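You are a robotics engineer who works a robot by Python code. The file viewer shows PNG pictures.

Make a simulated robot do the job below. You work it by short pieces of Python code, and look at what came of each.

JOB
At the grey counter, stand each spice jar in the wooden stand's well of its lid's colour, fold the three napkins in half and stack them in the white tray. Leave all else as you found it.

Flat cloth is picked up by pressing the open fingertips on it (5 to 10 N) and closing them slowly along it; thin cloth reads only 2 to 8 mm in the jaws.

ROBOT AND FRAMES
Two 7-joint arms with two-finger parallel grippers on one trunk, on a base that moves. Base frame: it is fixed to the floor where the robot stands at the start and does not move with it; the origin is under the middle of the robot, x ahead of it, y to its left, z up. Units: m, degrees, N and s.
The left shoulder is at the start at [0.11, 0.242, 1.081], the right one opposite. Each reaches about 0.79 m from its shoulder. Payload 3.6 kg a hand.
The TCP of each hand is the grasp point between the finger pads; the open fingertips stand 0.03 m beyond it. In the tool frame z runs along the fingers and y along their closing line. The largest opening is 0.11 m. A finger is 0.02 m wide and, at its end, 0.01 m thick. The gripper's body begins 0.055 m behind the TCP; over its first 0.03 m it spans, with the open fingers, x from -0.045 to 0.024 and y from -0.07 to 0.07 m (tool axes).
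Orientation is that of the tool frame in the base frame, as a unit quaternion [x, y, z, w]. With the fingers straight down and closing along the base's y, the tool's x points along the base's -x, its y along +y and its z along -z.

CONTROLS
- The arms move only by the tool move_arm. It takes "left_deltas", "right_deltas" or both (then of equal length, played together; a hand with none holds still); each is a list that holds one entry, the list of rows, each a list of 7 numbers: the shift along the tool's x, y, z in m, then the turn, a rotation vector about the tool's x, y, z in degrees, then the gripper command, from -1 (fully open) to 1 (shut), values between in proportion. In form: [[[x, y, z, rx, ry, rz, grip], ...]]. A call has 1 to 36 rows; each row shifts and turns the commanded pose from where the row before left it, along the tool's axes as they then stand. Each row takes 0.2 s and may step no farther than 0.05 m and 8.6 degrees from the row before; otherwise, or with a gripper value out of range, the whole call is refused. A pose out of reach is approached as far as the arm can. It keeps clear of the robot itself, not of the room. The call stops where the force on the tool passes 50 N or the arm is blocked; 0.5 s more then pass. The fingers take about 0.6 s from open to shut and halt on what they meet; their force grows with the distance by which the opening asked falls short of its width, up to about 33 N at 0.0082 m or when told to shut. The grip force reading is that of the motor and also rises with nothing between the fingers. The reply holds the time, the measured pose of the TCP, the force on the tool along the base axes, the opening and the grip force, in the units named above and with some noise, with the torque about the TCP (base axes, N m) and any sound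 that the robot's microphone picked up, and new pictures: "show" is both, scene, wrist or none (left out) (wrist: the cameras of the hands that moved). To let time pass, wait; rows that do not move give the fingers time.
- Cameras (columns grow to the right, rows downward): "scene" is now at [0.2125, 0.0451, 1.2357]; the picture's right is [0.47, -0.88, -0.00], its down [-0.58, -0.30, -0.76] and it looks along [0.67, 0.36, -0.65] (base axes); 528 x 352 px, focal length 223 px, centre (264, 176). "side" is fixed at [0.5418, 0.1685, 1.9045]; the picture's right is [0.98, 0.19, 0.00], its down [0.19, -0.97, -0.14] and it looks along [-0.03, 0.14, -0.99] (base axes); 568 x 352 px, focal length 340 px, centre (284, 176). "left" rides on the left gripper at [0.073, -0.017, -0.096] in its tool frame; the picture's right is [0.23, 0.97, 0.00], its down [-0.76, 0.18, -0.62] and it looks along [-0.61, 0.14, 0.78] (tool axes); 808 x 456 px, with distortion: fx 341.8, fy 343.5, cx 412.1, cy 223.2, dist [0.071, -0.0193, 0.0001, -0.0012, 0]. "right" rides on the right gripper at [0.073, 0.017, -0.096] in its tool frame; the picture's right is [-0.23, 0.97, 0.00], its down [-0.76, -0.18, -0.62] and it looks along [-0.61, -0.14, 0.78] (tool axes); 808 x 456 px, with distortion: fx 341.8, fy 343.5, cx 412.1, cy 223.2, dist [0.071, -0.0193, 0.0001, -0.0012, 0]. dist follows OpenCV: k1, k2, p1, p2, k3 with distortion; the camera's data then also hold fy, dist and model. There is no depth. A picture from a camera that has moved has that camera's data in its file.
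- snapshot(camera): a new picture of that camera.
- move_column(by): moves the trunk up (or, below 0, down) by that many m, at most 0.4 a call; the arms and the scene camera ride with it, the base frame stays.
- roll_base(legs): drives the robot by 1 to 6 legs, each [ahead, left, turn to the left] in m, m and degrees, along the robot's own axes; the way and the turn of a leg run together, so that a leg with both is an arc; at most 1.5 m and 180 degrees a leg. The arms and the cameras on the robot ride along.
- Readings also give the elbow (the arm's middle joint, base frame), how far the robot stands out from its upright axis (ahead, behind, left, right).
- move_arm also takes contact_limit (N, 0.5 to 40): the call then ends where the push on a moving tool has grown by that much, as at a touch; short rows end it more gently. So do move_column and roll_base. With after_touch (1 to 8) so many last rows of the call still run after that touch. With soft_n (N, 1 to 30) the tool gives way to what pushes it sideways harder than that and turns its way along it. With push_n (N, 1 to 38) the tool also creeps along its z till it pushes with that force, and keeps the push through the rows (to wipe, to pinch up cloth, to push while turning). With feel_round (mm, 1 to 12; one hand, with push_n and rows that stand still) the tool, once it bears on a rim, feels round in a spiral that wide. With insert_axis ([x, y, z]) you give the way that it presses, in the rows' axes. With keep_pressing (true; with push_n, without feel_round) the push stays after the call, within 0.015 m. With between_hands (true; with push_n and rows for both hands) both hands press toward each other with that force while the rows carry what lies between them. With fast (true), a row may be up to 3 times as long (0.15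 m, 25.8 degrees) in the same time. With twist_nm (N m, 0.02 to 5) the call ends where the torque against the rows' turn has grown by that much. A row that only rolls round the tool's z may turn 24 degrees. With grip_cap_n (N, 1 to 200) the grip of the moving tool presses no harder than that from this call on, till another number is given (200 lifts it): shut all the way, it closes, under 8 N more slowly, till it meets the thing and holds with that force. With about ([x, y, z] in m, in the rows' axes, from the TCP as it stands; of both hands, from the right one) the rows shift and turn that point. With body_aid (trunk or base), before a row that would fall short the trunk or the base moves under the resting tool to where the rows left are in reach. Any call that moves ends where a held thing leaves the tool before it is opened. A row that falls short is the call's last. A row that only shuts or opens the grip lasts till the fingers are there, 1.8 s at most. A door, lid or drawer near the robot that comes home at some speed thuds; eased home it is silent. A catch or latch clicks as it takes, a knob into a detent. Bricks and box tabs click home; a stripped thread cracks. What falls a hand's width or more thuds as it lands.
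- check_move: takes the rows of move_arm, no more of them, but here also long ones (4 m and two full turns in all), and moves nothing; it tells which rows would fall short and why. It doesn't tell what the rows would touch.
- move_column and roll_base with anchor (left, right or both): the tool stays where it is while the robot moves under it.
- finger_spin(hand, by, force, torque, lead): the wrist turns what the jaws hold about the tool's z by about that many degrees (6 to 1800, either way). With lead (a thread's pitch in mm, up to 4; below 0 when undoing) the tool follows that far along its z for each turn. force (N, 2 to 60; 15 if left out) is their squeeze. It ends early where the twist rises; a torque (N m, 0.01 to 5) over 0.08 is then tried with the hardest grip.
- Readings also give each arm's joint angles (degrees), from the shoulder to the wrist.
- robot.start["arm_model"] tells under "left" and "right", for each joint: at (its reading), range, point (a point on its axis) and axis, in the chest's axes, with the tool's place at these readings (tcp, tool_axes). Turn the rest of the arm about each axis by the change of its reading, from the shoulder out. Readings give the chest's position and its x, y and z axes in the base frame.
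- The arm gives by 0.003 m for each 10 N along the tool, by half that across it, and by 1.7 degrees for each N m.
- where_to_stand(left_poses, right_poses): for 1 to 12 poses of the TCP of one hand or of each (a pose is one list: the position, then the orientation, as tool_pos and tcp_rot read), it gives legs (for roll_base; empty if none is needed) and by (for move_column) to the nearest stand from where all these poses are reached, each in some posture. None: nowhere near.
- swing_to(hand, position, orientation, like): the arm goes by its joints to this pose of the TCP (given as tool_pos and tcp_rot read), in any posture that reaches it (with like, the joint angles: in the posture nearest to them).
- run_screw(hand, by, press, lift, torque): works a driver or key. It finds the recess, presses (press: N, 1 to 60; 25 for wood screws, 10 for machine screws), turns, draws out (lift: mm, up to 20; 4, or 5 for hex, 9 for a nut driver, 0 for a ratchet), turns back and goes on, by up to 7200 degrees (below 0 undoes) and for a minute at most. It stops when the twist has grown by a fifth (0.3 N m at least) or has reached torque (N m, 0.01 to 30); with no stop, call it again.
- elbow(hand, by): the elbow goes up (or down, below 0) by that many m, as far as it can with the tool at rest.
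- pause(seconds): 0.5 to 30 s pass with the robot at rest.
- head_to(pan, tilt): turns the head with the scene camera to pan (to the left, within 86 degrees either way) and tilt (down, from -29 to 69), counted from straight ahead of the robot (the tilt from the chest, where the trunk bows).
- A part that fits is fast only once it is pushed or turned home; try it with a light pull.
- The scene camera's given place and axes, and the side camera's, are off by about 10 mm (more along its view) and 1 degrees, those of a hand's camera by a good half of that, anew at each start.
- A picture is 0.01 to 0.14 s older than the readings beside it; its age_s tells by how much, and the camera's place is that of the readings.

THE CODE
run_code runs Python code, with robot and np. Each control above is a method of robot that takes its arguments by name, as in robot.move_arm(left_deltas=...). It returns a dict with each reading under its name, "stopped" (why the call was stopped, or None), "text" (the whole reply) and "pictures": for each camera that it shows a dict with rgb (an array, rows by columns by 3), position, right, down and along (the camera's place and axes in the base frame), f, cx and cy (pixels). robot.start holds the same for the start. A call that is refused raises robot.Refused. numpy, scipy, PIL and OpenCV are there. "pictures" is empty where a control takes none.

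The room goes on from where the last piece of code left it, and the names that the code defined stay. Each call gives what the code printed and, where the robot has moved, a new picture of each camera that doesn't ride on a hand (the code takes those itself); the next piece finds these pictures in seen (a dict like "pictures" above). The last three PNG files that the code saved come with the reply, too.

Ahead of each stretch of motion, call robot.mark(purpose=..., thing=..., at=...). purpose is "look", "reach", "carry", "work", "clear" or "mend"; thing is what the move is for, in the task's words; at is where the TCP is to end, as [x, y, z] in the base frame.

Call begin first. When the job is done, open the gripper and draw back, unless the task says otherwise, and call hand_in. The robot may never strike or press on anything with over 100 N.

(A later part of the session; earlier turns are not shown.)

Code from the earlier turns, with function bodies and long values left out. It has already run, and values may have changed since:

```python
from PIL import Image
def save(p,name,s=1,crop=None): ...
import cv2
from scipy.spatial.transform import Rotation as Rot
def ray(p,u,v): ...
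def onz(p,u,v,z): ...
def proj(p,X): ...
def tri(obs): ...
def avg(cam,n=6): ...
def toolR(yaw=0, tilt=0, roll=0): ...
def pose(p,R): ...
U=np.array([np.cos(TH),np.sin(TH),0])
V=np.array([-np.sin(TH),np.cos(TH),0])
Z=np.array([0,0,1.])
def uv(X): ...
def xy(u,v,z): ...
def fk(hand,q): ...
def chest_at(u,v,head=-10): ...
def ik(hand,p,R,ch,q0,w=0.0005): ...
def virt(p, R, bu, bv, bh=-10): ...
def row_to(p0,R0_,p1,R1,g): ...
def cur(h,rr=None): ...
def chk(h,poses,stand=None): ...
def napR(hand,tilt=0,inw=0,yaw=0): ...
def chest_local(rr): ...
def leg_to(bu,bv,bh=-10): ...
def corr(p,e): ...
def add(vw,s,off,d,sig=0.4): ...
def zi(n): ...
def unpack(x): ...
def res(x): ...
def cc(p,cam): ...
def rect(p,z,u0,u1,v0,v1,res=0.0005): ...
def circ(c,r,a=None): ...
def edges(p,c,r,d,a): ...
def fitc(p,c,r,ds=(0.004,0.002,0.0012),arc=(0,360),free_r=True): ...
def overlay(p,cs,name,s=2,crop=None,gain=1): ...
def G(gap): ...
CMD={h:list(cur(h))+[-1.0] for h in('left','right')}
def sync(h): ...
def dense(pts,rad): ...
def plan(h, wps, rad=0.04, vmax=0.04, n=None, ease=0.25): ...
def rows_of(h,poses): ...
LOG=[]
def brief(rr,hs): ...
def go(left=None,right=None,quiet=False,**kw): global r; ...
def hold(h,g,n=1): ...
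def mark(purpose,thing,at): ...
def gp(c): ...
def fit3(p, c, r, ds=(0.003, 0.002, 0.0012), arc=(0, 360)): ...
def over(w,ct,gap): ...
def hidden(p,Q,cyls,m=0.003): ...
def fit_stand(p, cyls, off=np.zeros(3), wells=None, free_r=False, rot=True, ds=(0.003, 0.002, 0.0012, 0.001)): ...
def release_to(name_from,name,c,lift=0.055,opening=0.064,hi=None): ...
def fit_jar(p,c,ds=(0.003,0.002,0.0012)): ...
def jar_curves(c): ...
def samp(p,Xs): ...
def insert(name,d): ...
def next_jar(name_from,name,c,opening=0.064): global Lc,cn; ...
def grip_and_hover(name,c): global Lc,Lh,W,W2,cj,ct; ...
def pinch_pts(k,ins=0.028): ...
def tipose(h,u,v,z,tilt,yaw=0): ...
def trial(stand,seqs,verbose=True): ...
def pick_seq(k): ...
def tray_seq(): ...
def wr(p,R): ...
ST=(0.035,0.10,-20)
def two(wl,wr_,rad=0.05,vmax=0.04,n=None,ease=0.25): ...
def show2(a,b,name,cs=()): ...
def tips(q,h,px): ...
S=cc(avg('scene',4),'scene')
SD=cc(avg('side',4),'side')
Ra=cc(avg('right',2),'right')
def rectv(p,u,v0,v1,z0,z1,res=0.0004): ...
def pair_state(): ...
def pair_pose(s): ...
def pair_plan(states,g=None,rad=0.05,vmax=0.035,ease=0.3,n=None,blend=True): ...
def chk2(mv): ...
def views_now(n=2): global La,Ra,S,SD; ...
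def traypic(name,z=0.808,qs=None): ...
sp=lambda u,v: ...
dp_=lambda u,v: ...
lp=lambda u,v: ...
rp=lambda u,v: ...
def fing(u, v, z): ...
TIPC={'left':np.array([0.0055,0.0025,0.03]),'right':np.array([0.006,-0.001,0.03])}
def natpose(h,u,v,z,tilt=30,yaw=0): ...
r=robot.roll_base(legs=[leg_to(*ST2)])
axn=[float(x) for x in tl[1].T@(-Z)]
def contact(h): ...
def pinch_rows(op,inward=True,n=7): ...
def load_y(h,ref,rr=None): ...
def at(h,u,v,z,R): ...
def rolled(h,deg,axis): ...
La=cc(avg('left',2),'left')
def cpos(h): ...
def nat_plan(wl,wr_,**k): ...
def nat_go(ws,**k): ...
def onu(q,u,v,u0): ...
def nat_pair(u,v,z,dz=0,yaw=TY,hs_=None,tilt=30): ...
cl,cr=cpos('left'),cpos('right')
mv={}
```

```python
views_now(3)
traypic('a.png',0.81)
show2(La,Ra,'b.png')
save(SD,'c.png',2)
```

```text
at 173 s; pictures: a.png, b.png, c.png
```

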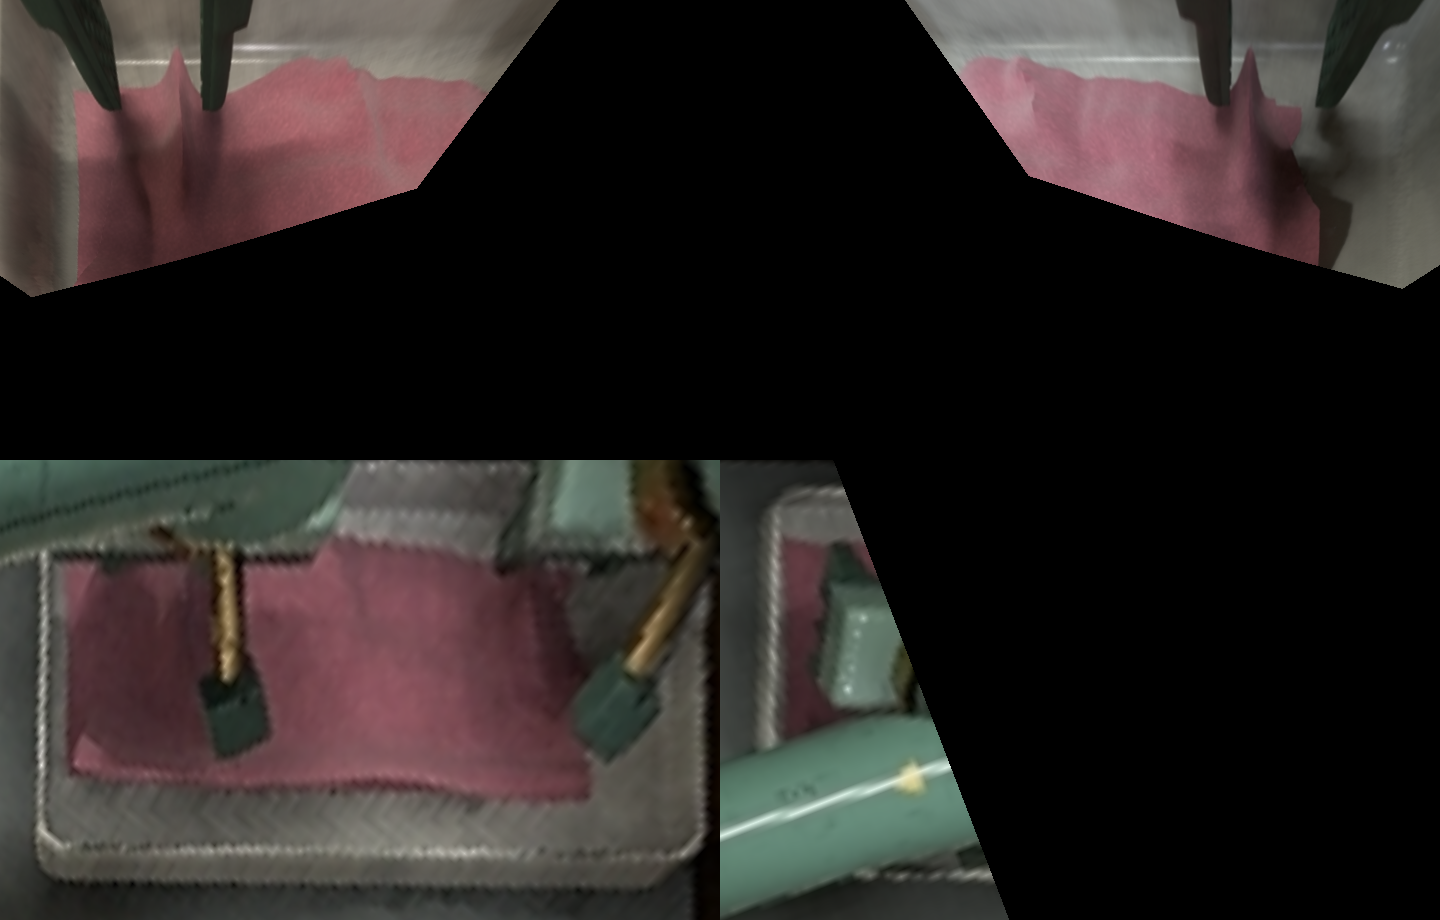

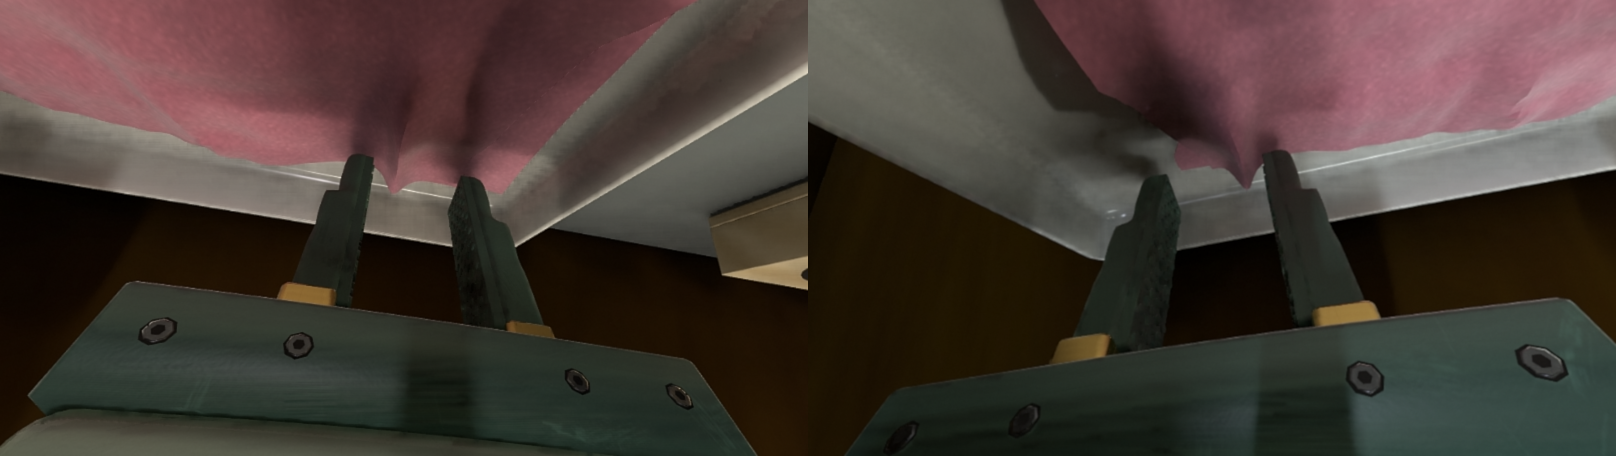

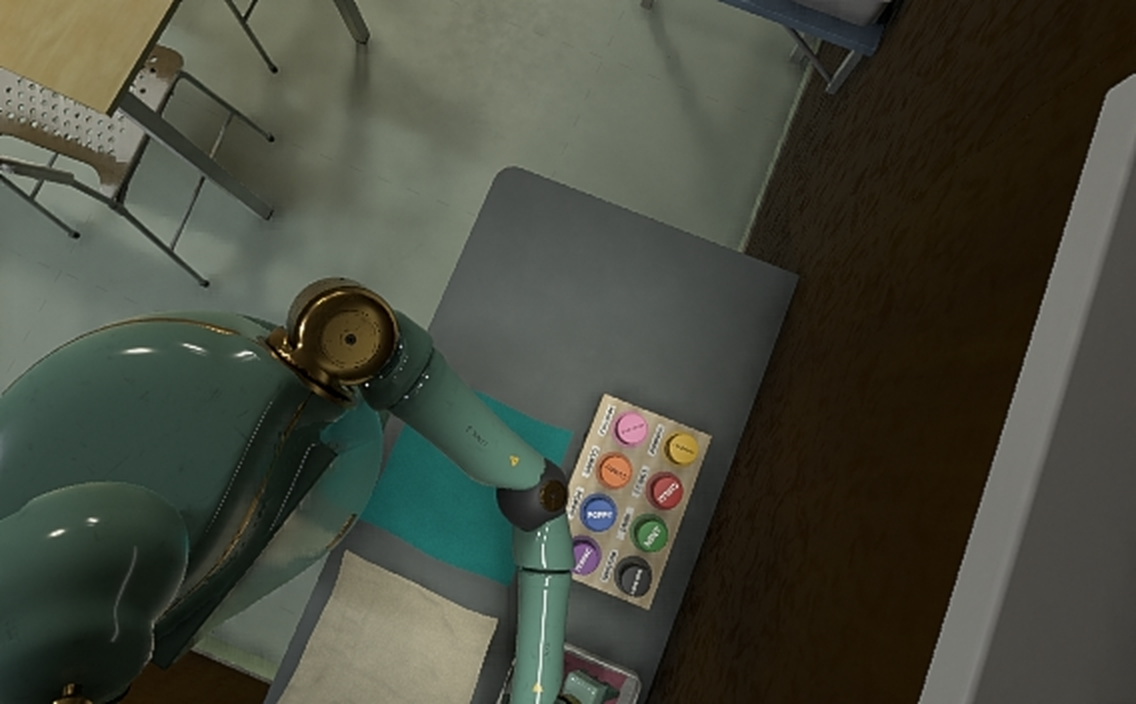

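```python
La=cc(avg('left',10),'left');Ra=cc(avg('right',10),'right')
def enh(p,crop,s=4,lo=20,hi=170):
    a=np.asarray(p['rgb'],float)[crop[1]:crop[3],crop[0]:crop[2]]
    a=np.clip((a-lo)/(hi-lo),0,1)**0.8*255
    return cv2.resize(a.astype(np.uint8),None,fx=s,fy=s,interpolation=cv2.INTER_CUBIC)
Image.fromarray(enh(La,(320,0,700,220),4)).save('a.png')
Image.fromarray(enh(Ra,(200,0,580,220),4)).save('b.png')
for h in CMD: print(h,contact(h),cpos(h))
print(TIPC)
```

```text
left [ 0.6867 -0.0714  0.8152] [ 0.686 -0.071  0.819]
right [ 0.6904 -0.2643  0.8145] [ 0.69  -0.265  0.818]
{'left': array([0.0055, 0.0025, 0.03  ]), 'right': array([ 0.006, -0.001,  0.03 ])}
at 173 s; pictures: a.png, b.png
```

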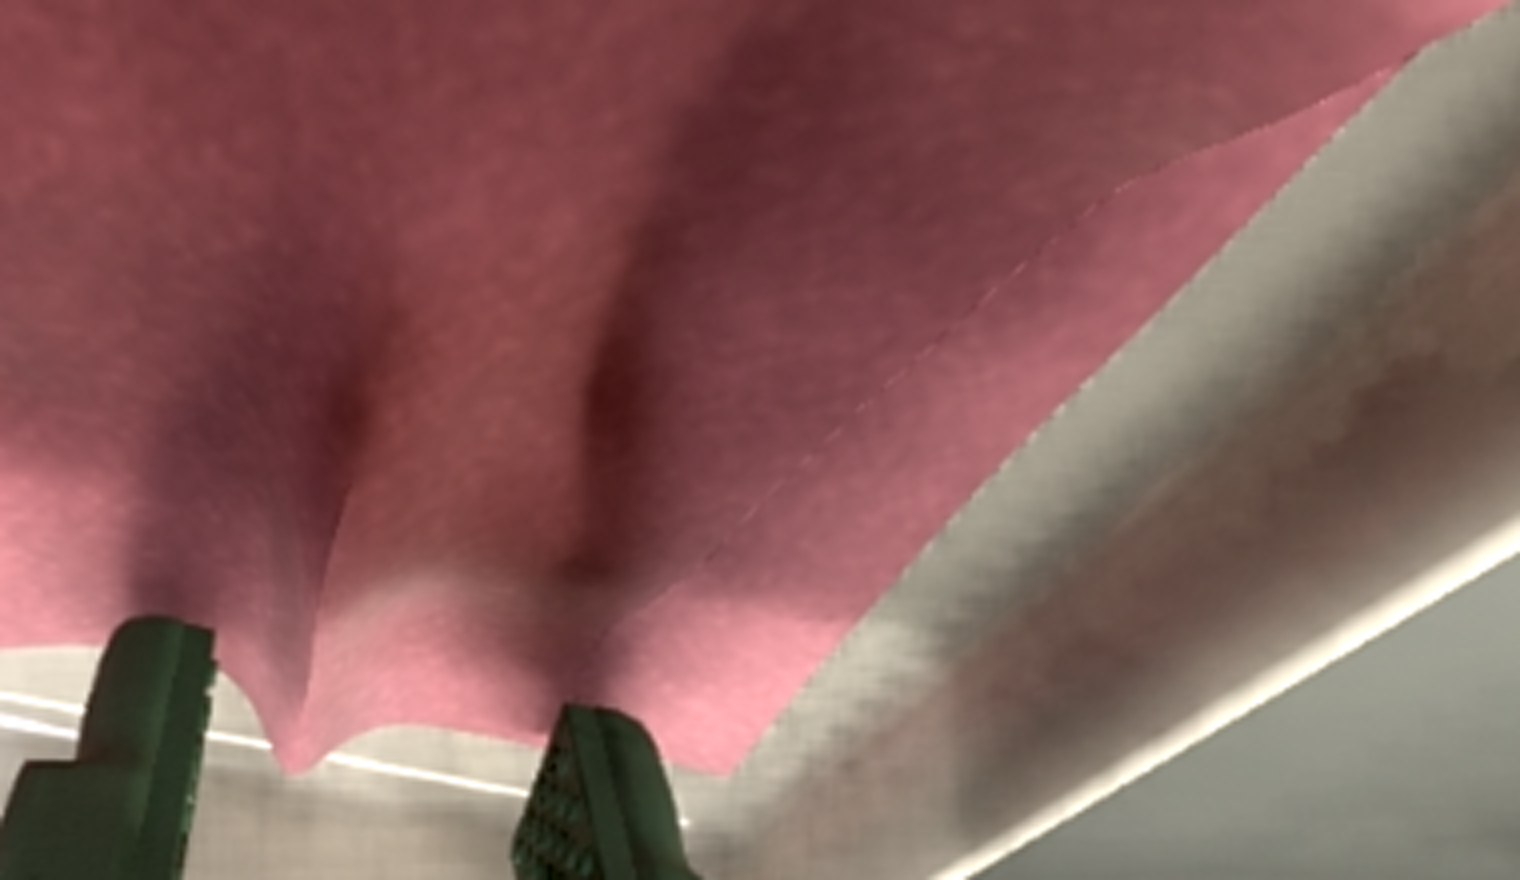

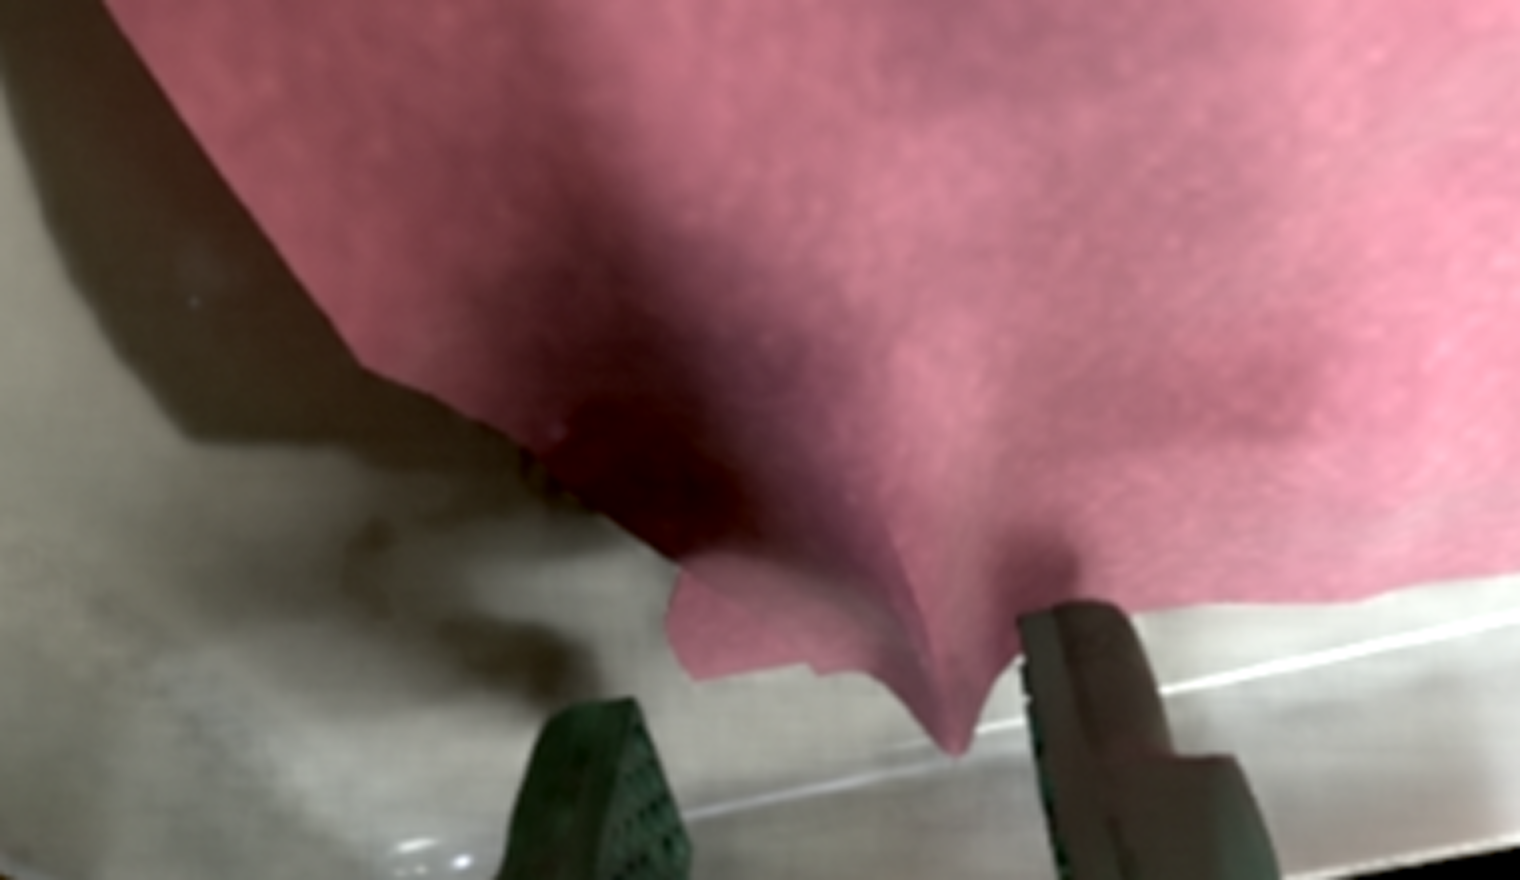

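```python
for i,q in enumerate(LOG[-22:]):
    o=[]
    for h in('left','right'):
        p,R=cur(h,q);o.append((uv(p+R@TIPC[h]).round(4).tolist(),np.round(q[h+'_contact_force'],1).tolist(),q[h+'_finger_gap']))
    print(i-22,q['time'],o)
def P_(q,off,px,z): return uv(onz(q,off[0]+px[0]/4,off[1]+px[1]/4,z)).round(4)
for z in(0.807,0.811):
    print('z',z)
    for n,px in dict(B=(733,773),edge1=(600,640),edge2=(700,565),edge3=(1110,192),edge4=(1420,55),ridgeO=(400,725),ridgeI=(215,660),farI=(60,648)).items(): print(' L',n,P_(La,(320,0),px,z))
    for n,px in dict(BR=(697,680),T=(815,672),ridgeO=(865,672),ridgeI=(1030,650),edge=(685,570),kink=(362,366)).items(): print(' R',n,P_(Ra,(200,0),px,z))
for q,h,off,pxs in((La,'left',(320,0),[(215,630),(568,705)]),(Ra,'right',(200,0),[(635,699),(1018,620)])):
    p,R=cur(h)
    t=tips(q,h,[((off[0]+a/4)*2,(off[1]+b/4)*2) for a,b in pxs]);print(h,t.round(4),[uv(p+R@x).round(4) for x in t])
```

```text
-22 123.2 [([0.5957, -0.0616, 0.8246], [0.3, 0.2, 0.2], 0.0201), ([0.5917, -0.2796, 0.8239], [0.2, 0.1, 1.1], 0.0201)]
-21 125.6 [([0.5585, -0.0613, 0.9163], [-0.1, 0.6, 0.2], 0.0201), ([0.5543, -0.2798, 0.9159], [0.0, 0.0, 0.2], 0.0201)]
-20 127.2 [([0.6517, -0.0718, 0.8273], [0.1, 0.2, -0.1], 0.0201), ([0.5545, -0.2797, 0.9159], [0.0, 0.0, 0.2], 0.0201)]
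-19 129.0 [([0.6513, -0.0713, 0.8196], [0.2, -0.2, 1.7], 0.0199), ([0.5544, -0.2798, 0.9158], [0.0, 0.0, 0.2], 0.0201)]
-18 130.5 [([0.63, -0.0593, 0.8196], [0.4, 0.1, 2.3], 0.0199), ([0.5545, -0.28, 0.9164], [0.2, 0.0, 0.5], 0.0201)]
-17 131.7 [([0.6105, -0.0592, 0.8938], [-0.1, 0.1, 0.0], 0.0201), ([0.5546, -0.28, 0.9162], [0.3, 0.1, 0.5], 0.0201)]
-16 137.5 [([0.6867, -0.0811, 0.8315], [0.1, 0.2, 0.2], 0.0321), ([0.6804, -0.266, 0.8316], [0.2, -0.1, 0.8], 0.032)]
-15 138.5 [([0.6855, -0.073, 0.8104], [0.0, 0.2, 0.2], 0.0321), ([0.6803, -0.2722, 0.8107], [0.4, -0.2, 0.7], 0.032)]
-14 140.6 [([0.6855, -0.0743, 0.8095], [0.4, 0.3, 6.6], 0.0291), ([0.6802, -0.2719, 0.8078], [-0.7, -0.4, 7.0], 0.032)]
-13 142.5 [([0.6852, -0.0881, 0.8093], [-0.1, 1.3, 5.6], 0.0), ([0.68, -0.2578, 0.8084], [0.3, -1.2, 5.7], 0.0019)]
-12 143.7 [([0.6843, -0.0814, 0.8106], [-0.1, 0.1, 0.2], 0.032), ([0.6802, -0.2576, 0.8084], [-0.2, -0.7, 5.9], 0.0019)]
-11 145.3 [([0.6842, -0.0819, 0.8094], [-0.2, 1.3, 7.1], 0.0318), ([0.6801, -0.2577, 0.8084], [0.6, -0.4, 5.3], 0.0019)]
-10 146.3 [([0.6839, -0.0817, 0.8094], [1.1, -0.3, 7.2], 0.032), ([0.6801, -0.2578, 0.8084], [0.3, -0.3, 5.5], 0.0019)]
-9 148.3 [([0.6839, -0.0902, 0.8095], [0.0, 1.1, 7.1], 0.0024), ([0.68, -0.2575, 0.8084], [0.3, 0.1, 5.4], 0.0019)]
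-8 150.7 [([0.6247, -0.0908, 0.897], [0.2, 0.1, 0.1], 0.0022), ([0.621, -0.2581, 0.8957], [0.5, 0.1, 0.3], 0.0019)]
-7 153.5 [([0.6874, -0.0909, 1.0714], [-0.1, 0.1, 0.1], 0.0022), ([0.6864, -0.2581, 1.0719], [-0.1, 0.1, 0.2], 0.0019)]
-6 159.5 [([0.576, -0.0946, 0.9344], [0.2, -0.2, 0.3], 0.0022), ([0.5741, -0.2621, 0.9355], [0.0, 0.0, 0.6], 0.0019)]
-5 163.3 [([0.672, -0.0924, 0.9761], [0.0, -0.5, 0.1], 0.0022), ([0.6701, -0.2604, 0.9867], [0.1, 0.2, 0.2], 0.0019)]
-4 167.9 [([0.6746, -0.0892, 0.832], [0.0, 0.0, 0.2], 0.0022), ([0.6724, -0.2555, 0.8326], [-0.4, 0.1, 1.0], 0.0019)]
-3 169.3 [([0.6731, -0.0626, 0.854], [0.4, -0.8, 0.0], 0.0022), ([0.6805, -0.229, 0.83], [0.3, 0.9, 0.6], 0.0019)]
-2 171.1 [([0.6863, -0.0844, 0.8146], [0.2, 0.1, 0.3], 0.0022), ([0.6902, -0.2517, 0.8146], [-0.1, 0.1, 0.7], 0.0019)]
-1 172.5 [([0.6867, -0.0714, 0.8152], [0.0, -0.2, 0.1], 0.0355), ([0.6904, -0.2643, 0.8145], [0.1, 0.2, 0.3], 0.0362)]
z 0.807
 L B [ 0.7087 -0.0241  0.807 ]
 L edge1 [ 0.6864 -0.0498  0.807 ]
 L edge2 [ 0.6707 -0.0452  0.807 ]
 L edge3 [ 0.6246 -0.0364  0.807 ]
 L edge4 [ 0.6121 -0.0259  0.807 ]
 L ridgeO [ 0.7129 -0.0666  0.807 ]
 L ridgeI [ 0.7064 -0.0906  0.807 ]
 L farI [ 0.7108 -0.1088  0.807 ]
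 R BR [ 0.7009 -0.2812  0.807 ]
 R T [ 0.7045 -0.2682  0.807 ]
 R ridgeO [ 0.7068 -0.2628  0.807 ]
 R ridgeI [ 0.7098 -0.2438  0.807 ]
 R edge [ 0.6812 -0.276   0.807 ]
 R kink [ 0.6478 -0.2913  0.807 ]
z 0.811
 L B [ 0.7019 -0.0272  0.811 ]
 L edge1 [ 0.6806 -0.0517  0.811 ]
 L edge2 [ 0.6656 -0.0473  0.811 ]
 L edge3 [ 0.6217 -0.0389  0.811 ]
 L edge4 [ 0.6098 -0.0289  0.811 ]
 L ridgeO [ 0.7059 -0.0677  0.811 ]
 L ridgeI [ 0.6997 -0.0905  0.811 ]
 L farI [ 0.7039 -0.1079  0.811 ]
 R BR [ 0.6947 -0.2795  0.811 ]
 R T [ 0.6982 -0.2671  0.811 ]
 R ridgeO [ 0.7003 -0.262   0.811 ]
 R ridgeI [ 0.7032 -0.2439  0.811 ]
 R edge [ 0.6759 -0.2746  0.811 ]
 R kink [ 0.6441 -0.2892  0.811 ]
left [[ 0.0053 -0.0171  0.03  ]
 [ 0.0052  0.0212  0.03  ]] [array([ 0.6866, -0.091 ,  0.8153]), array([ 0.6872, -0.0527,  0.8153])]
right [[ 0.0059 -0.0219  0.03  ]
 [ 0.0057  0.0187  0.03  ]] [array([ 0.6903, -0.2852,  0.8145]), array([ 0.6908, -0.2447,  0.8148])]
at 173 s; pictures: none, as the robot has not moved
```

```python
for i,ref in((-14,-15),(-11,-12),(-10,-12),(-9,-12)):
    for h in('left','right'):
        try:
            p,R=cur(h,LOG[i]);print(i,h,np.round(load_y(h,LOG[ref if h=='left' else -15],LOG[i]),4),'y axis',uv(R[:,1]).round(4),np.degrees(np.arcsin(R[2,1])).round(2))
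        except Exception as e: print(e)
for h in CMD: print(h,np.degrees(np.arcsin(cur(h)[1][2,1])).round(2),np.degrees(np.arcsin(CMD[h][1][2,1])).round(2))
print(axn)
```

```text
-14 left [-0.017   6.4009] y axis [ 0.0048  1.     -0.0037] -0.21
-14 right [0.0121 6.2989] y axis [-0.0016  1.      0.0054] 0.31
-11 left [-0.0138  6.9008] y axis [ 0.0034  1.     -0.0056] -0.32
-11 right [-0.0002  4.5968] y axis [ 0.0004  1.     -0.0021] -0.12
-10 left [0.0086 7.0012] y axis [ 0.0016  0.9999 -0.0147] -0.84
-10 right [0.0036 4.7976] y axis [ 0.0005  1.     -0.0023] -0.13
-9 left [0.0018 6.9007] y axis [ 0.0016  0.9999 -0.0151] -0.86
-9 right [-0.0014  4.6976] y axis [ 0.0005  1.     -0.0023] -0.13
left -0.03 0.0
right 0.27 0.0
[0.49999999999999994, 0.0, 0.8660254037844387]
at 173 s; pictures: none, as the robot has not moved
```

```python
for h in CMD: sync(h)
Rn=toolR(-10.7,30)
RL=Rot.from_rotvec(U*np.radians(-0.7)).as_matrix()@Rn;RR=Rot.from_rotvec(U*np.radians(0.6)).as_matrix()@Rn
gl,gr=0.029,0.017
mark('work','pink napkin (smooth its corners)',at('left',0.688,-0.066,0.809,RL))
L_=[(at('left',0.688,-0.075,0.817,RL),RL,G(0.032)),(at('left',0.688,-0.0772,0.817,RL),RL,G(gl)),(at('left',0.688,-0.0772,0.8155,RL),RL,G(gl)),(at('left',0.688,-0.0772,0.8125,RL),RL,G(gl))]
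R_=[(at('right',0.691,-0.258,0.8175,RR),RR,G(0.026)),(at('right',0.691,-0.2525,0.8175,RR),RR,G(gr)),(at('right',0.691,-0.2525,0.816,RR),RR,G(gr)),(at('right',0.691,-0.2525,0.8125,RR),RR,G(gr))]
go(left=L_,right=R_);ref=r
for h in CMD: print(contact(h))
La=cc(avg('left',4),'left');Ra=cc(avg('right',4),'right')
Image.fromarray(np.hstack([enh(La,(320,0,700,220),2),enh(Ra,(200,0,580,220),2)])).save('a.png')
```

```text
t 173.8 stopped: None
  left uvz [ 0.6777 -0.0793  0.8408] err [-0.0001 -0.0001 -0.0005] 0.4 F [0.2, -0.1, 0.1] gap 0.0286 gf 0.1 elb [0.477 0.193 1.023] q [65, -1, -70, 62, 52, -97, 105]
  right uvz [ 0.6815 -0.2519  0.8414] err [ 0.0003 -0.0002 -0.0001] 0.2 F [0.5, 0.1, 0.6] gap 0.0172 gf 0.0 elb [ 0.306 -0.323  1.01 ] q [59, 21, -53, 69, 61, -76, 42]
  ! left joints allow a turn about the tool's z of: [290.0, -90.0]
  ! right joints allow a turn about the tool's z of: [170.0, -220.0]
[ 0.6882 -0.0773  0.8121]
[ 0.6912 -0.2526  0.8124]
at 174 s; pictures: scene, side, a.png
```

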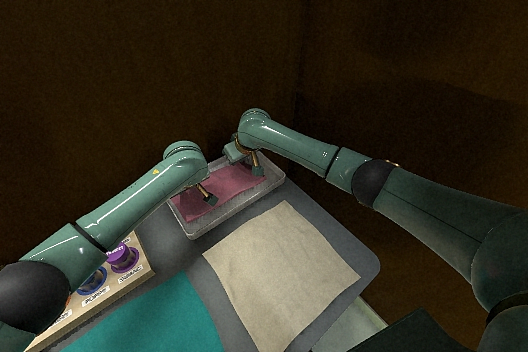

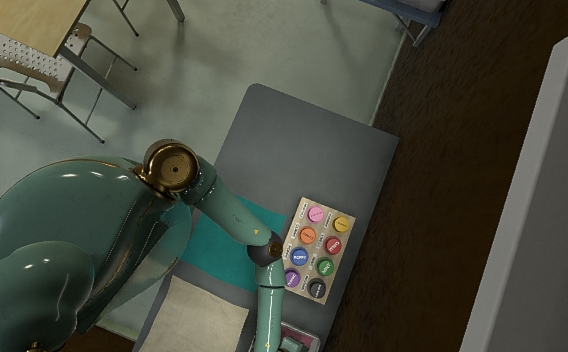

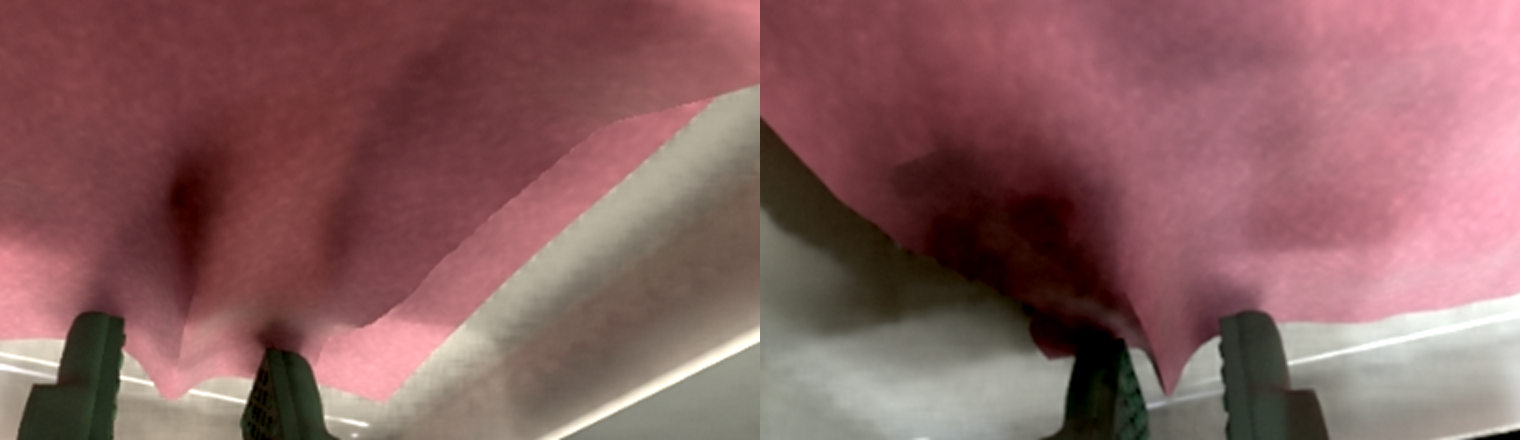

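```python
mv={}
for h,sg,g0,d in(('left',1,gl,0.023),('right',-1,gr,0.018)):
    p,R,g=CMD[h];ps=[(p-0.002*Z,R,g)]*5
    for i in range(1,6): ps.append((p-0.002*Z+sg*V*d*i/5/2,R,G(g0+d*i/5)))
    mv[h]=ps+[ps[-1]]
go(**mv,push_n=4,insert_axis=[float(x) for x in axn])
for h in CMD: print(contact(h),load_y(h,ref))
La=cc(avg('left',4),'left');Ra=cc(avg('right',4),'right')
Image.fromarray(np.hstack([enh(La,(320,0,700,220),2),enh(Ra,(200,0,580,220),2)])).save('a.png')
show2(La,Ra,'b.png')
```

```text
t 176.4 stopped: None
  left uvz [ 0.6769 -0.0691  0.8376] err [-0.0008 -0.0014 -0.0017] 0.5 F [0.5, -0.6, 5.6] gap 0.0517 gf 0.2 elb [0.478 0.204 1.018] q [64, 1, -70, 65, 52, -98, 105]
  right uvz [ 0.6807 -0.2605  0.8377] err [-0.0005  0.0002 -0.0018] 0.3 F [0.7, 0.6, 3.5] gap 0.035 gf 0.2 elb [ 0.303 -0.325  1.009] q [58, 22, -52, 68, 61, -75, 41]
  ! left joints allow a turn about the tool's z of: [290.0, -90.0]
  ! right joints allow a turn about the tool's z of: [180.0, -220.0]
[ 0.6874 -0.0671  0.8089] (0.0007411286524325411, 5.49988050336452)
[ 0.6905 -0.2612  0.8087] (-0.00572359943055254, 2.898187430106675)
at 176 s; pictures: scene, side, a.png, b.png
```

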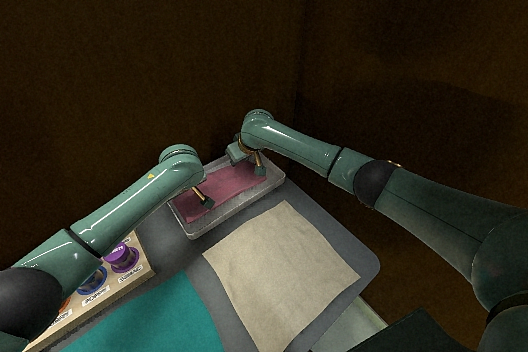

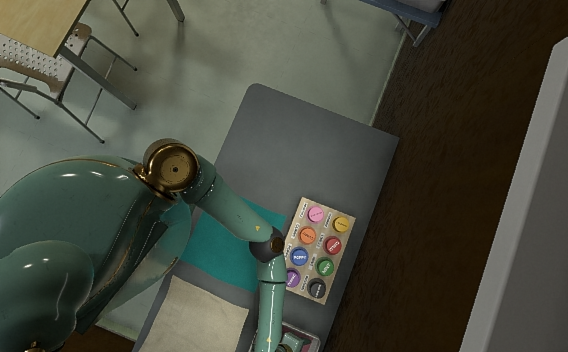

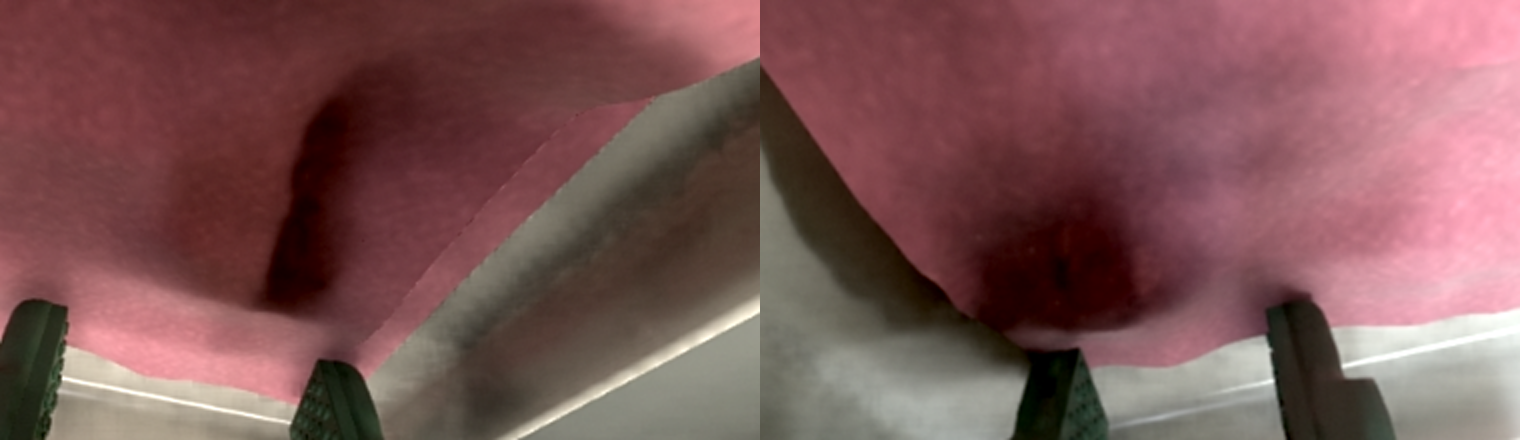

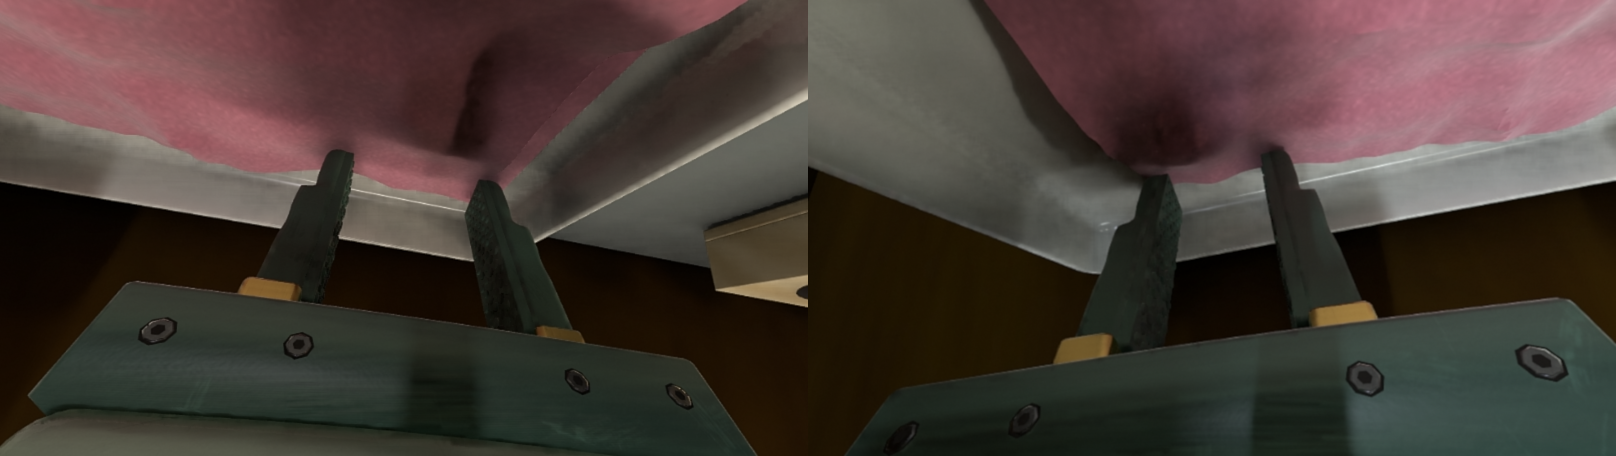

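```python
def midR(h,f,tilt):
    s=1 if h=='left' else -1
    return Rot.from_rotvec(-V*np.radians(tilt)).as_matrix()@toolR(-10-90*s*f,0)
W_={}
for h,v in(('left',-0.075),('right',-0.285)):
    c=contact(h);R1=midR(h,0.5,18)
    W_[h]=[(at(h,c[0]-0.004,c[1],c[2]+0.035,CMD[h][1]),None,None),(xy(0.585,v,0.93)-0.03*R1[:,2],R1,G(0.04))]
mv=two(W_['left'],W_['right'],rad=0.03,vmax=0.04)
print(len(mv['left']),chk2(mv))
print(leg_to(*ST))
x,y,hd=r['robot x, y, heading']
# where the hands ride to
for h in CMD:
    p=mv[h][-1][0];l=Rot.from_euler('z',-hd,degrees=True).apply(p-[x,y,0]);print(h,uv(xy(ST[0],ST[1],0)+Rot.from_euler('z',ST[2],degrees=True).apply(l)))
```

```text
10 every row is in reach
[-0.0622, 0.0031, 5.8]
left [ 0.5293 -0.0087  0.9585]
right [ 0.5506 -0.2177  0.9585]
at 176 s; pictures: scene, side
```

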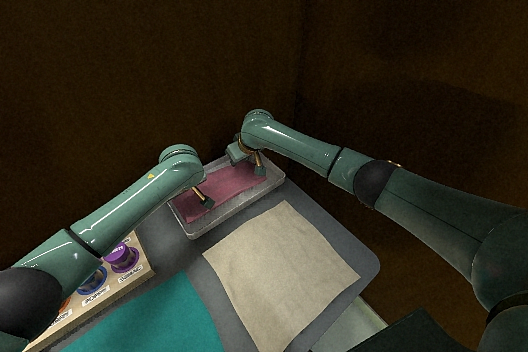

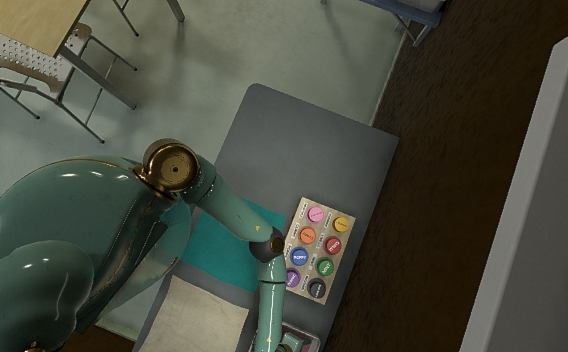

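```python
W_={}
for h,v in(('left',-0.09),('right',-0.29)):
    c=contact(h);R1=midR(h,0.5,18)
    W_[h]=[(at(h,c[0]-0.004,c[1],c[2]+0.035,CMD[h][1]),None,None),(xy(0.585,v,0.93)-0.03*R1[:,2],R1,G(0.04))]
mv=two(W_['left'],W_['right'],rad=0.03,vmax=0.04)
mark('clear','pink napkin',mv['left'][-1][0])
go(**mv)
pp,yw=pinch_pts('beige')
mark('reach','beige napkin',pp['left'][:2].tolist()+[0.86])
r=robot.roll_base(legs=[leg_to(*ST)]);LOG.append(r)
for h in CMD: sync(h)
brief(r,['left','right']);print(r['robot x, y, heading'],uv(np.r_[r['robot x, y, heading'][:2],0]))
views_now(4)
ims=[rect(q,0.805,0.2,0.76,-0.36,0.34,0.001) for q in (S,SD)]
Image.fromarray(np.hstack(ims)).save('a.png')
traypic('b.png',0.81)
```

```text
t 178.8 stopped: None
  left uvz [ 0.5769 -0.0892  0.9569] err [ 0.0011  0.0008 -0.0016] 0.1 F [0.3, 0.3, -0.1] gap 0.0418 gf 0.1 elb [0.498 0.189 1.061] q [73, -1, -67, 84, 94, -138, 92]
  right uvz [ 0.5762 -0.2899  0.9569] err [ 0.0005  0.0001 -0.0016] 0.4 F [0.4, -0.1, 0.1] gap 0.0382 gf 0.1 elb [ 0.263 -0.408  1.07 ] q [67, 41, -54, 98, 95, -110, 20]
  ! left joints allow a turn about the tool's z of: [260.0, -80.0]
  ! right joints allow a turn about the tool's z of: [150.0, -190.0]
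t 180.0 stopped: None
  left uvz [ 0.5314 -0.0222  0.9577] err [0. 0. 0.] 0.0 F [-0.1, 0.0, 0.5] gap 0.0418 gf 0.0 elb [0.425 0.246 1.061] q [73, -1, -67, 84, 94, -138, 93]
  right uvz [ 0.5501 -0.2216  0.958 ] err [0. 0. 0.] 0.0 F [-0.1, 0.1, 0.6] gap 0.0382 gf 0.2 elb [ 0.251 -0.372  1.07 ] q [67, 41, -54, 98, 95, -110, 20]
[0.0538, 0.0896, -20.2] [0.0374 0.0976 0.    ]
at 180 s; pictures: scene, side, a.png, b.png
```

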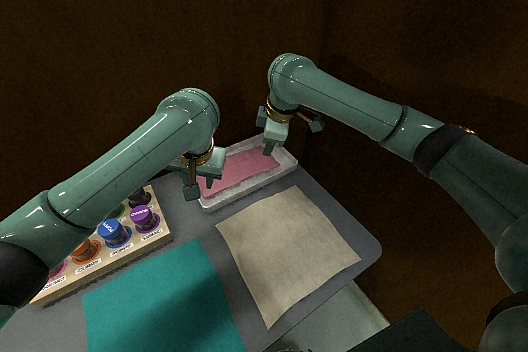

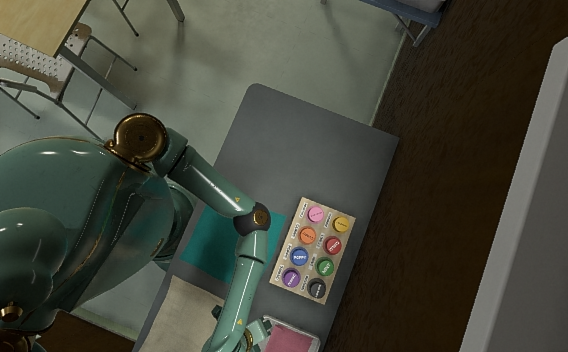

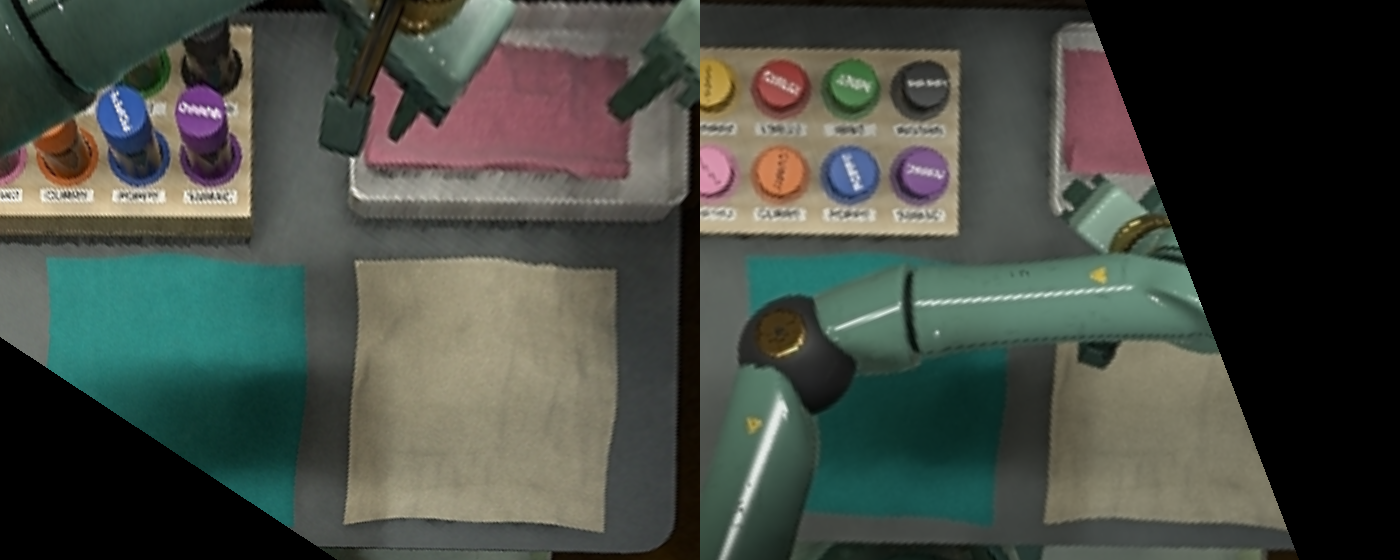

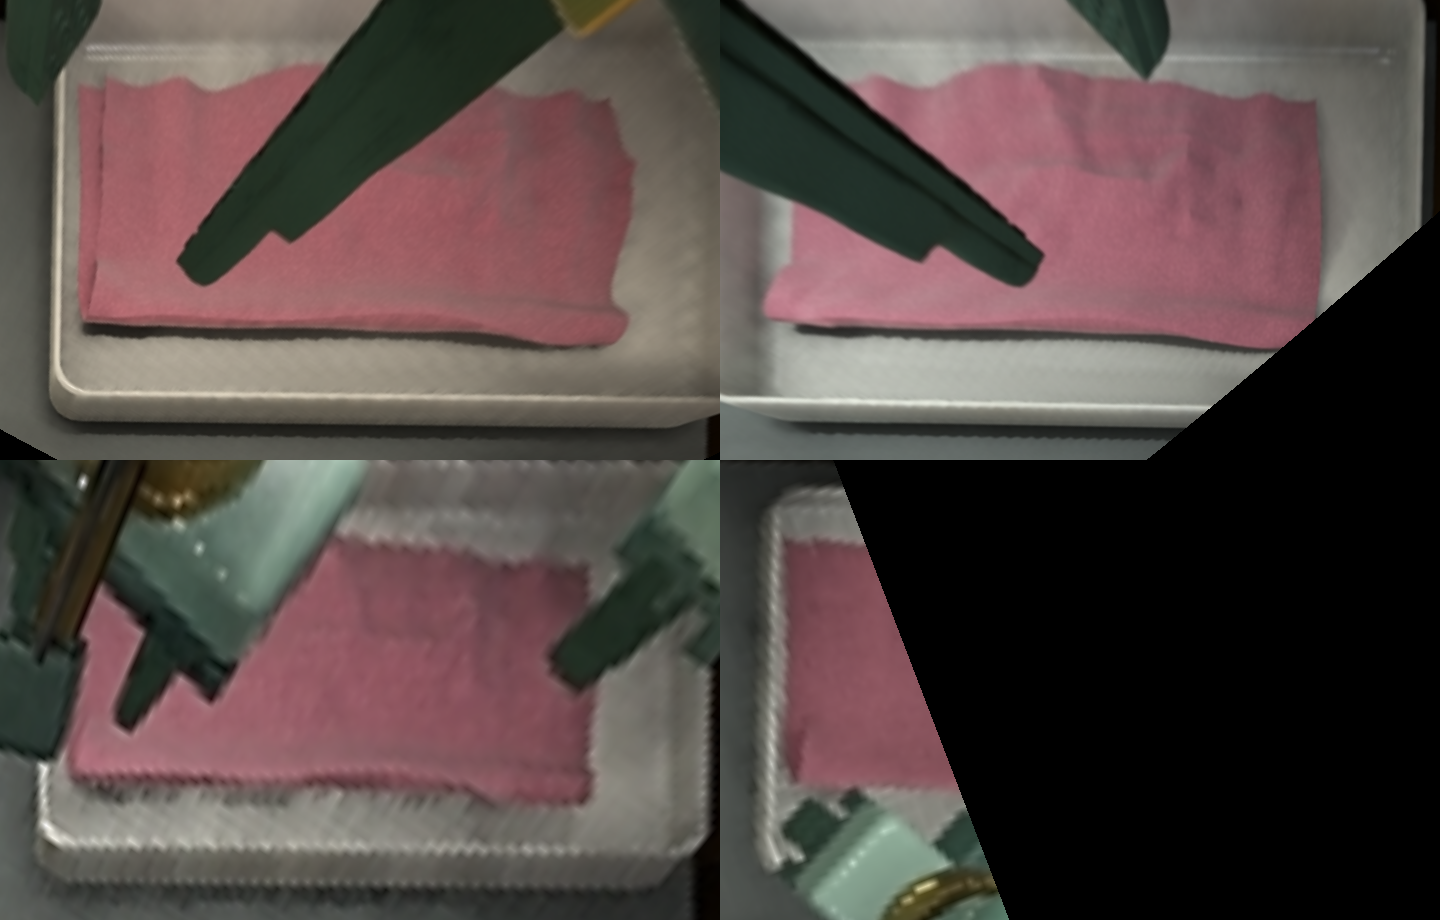

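```python
OPEN=0.040
pp,yw=pinch_pts('beige');print({h:uv(pp[h]) for h in pp},yw)
off={'left':(-0.004,-0.003),'right':(-0.002,-0.006)}
W_={}
for h in pp:
    u_,v_=uv(pp[h])[:2]+off[h]
    p1,R1=tipose(h,u_+0.02,v_,0.885,2,yw);p2,R2=tipose(h,u_,v_,0.83,0,yw)
    W_[h]=[(p1,R1,G(OPEN)),(p2,R2,G(OPEN))]
mv=two(W_['left'],W_['right'],rad=0.04,vmax=0.04)
print(len(mv['left']),chk2(mv))
ch=chest_at(*ST)
for h in pp:
    q=np.array(r[h+'_joint angles'])
    for p,R,g in mv[h][::3]+[mv[h][-1]]:
        q,e,ea,pts=ik(h,p,R,ch,q);print(h,q.round(0),round(e,4),uv(pts[3]).round(3))
```

```text
{'left': array([ 0.3674, -0.037 ,  0.8042]), 'right': array([ 0.3601, -0.2414,  0.8042])} -2.041152390144964
12 every row is in reach
left [  73.   -2.  -67.   83.   94. -137.   90.] 0.0 [0.418 0.246 1.061]
left [  70.   -1.  -68.   90.  100. -139.   81.] 0.0 [0.412 0.249 1.046]
left [  67.   -2.  -70.   94.  106. -142.   70.] 0.0 [0.402 0.245 1.03 ]
left [  60.   -4.  -72.   95.  105. -142.   59.] 0.0 [0.378 0.238 1.   ]
left [  55.   -4.  -72.   94.   99. -139.   55.] 0.0 [0.36  0.24  0.978]
right [  67.   42.  -54.   98.   95. -110.   18.] 0.0 [ 0.245 -0.37   1.07 ]
right [  64.   49.  -55.  108.  102. -113.   11.] 0.0 [ 0.21  -0.396  1.072]
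right [  59.   58.  -56.  118.  108. -115.    1.] 0.0 [ 0.168 -0.42   1.08 ]
right [  52.   62.  -57.  123.  103. -112.   -8.] 0.0 [ 0.137 -0.428  1.074]
right [  48.   62.  -58.  122.   99. -109.  -10.] 0.0 [ 0.131 -0.426  1.066]
at 180 s; pictures: scene, side
```

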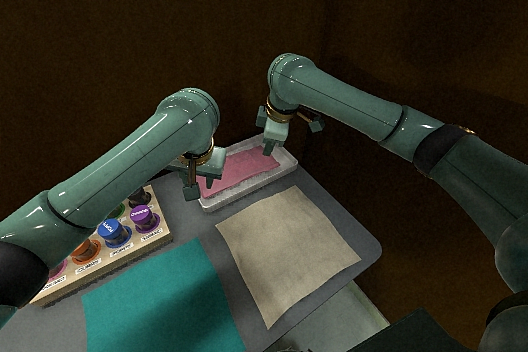

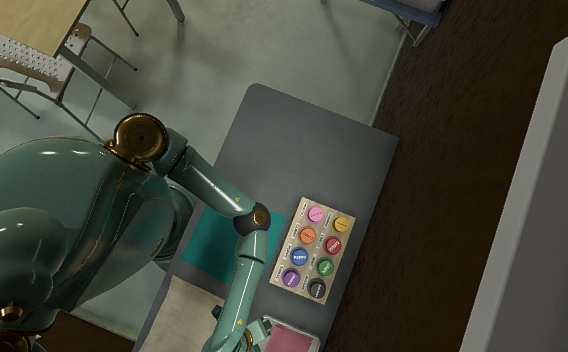

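```python
mark('reach','beige napkin',mv['left'][-1][0]-0.027*Z)
go(**mv)
views_now(4)
show2(La,Ra,'a.png')
ims=[rect(q,0.805,0.2,0.53,-0.31,0.03,0.0005) for q in (La,Ra)]
Image.fromarray(np.hstack(ims)).save('b.png')
```

```text
t 182.9 stopped: None
  left uvz [ 0.3642 -0.0398  0.8596] err [ 0.0009  0.0002 -0.0004] 0.3 F [0.3, 0.2, 0.1] gap 0.0418 gf 0.0 elb [0.376 0.243 0.986] q [57, -3, -75, 96, 99, -135, 55]
  right uvz [ 0.3583 -0.2478  0.8598] err [ 0.0002 -0.0003 -0.0002] 0.3 F [0.1, -0.2, 0.2] gap 0.0382 gf 0.1 elb [ 0.134 -0.43   1.067] q [48, 62, -59, 123, 99, -109, -9]
  ! left joints allow a turn about the tool's z of: [230.0, -120.0]
  ! right joints allow a turn about the tool's z of: [180.0, -160.0]
at 183 s; pictures: scene, side, a.png, b.png
```

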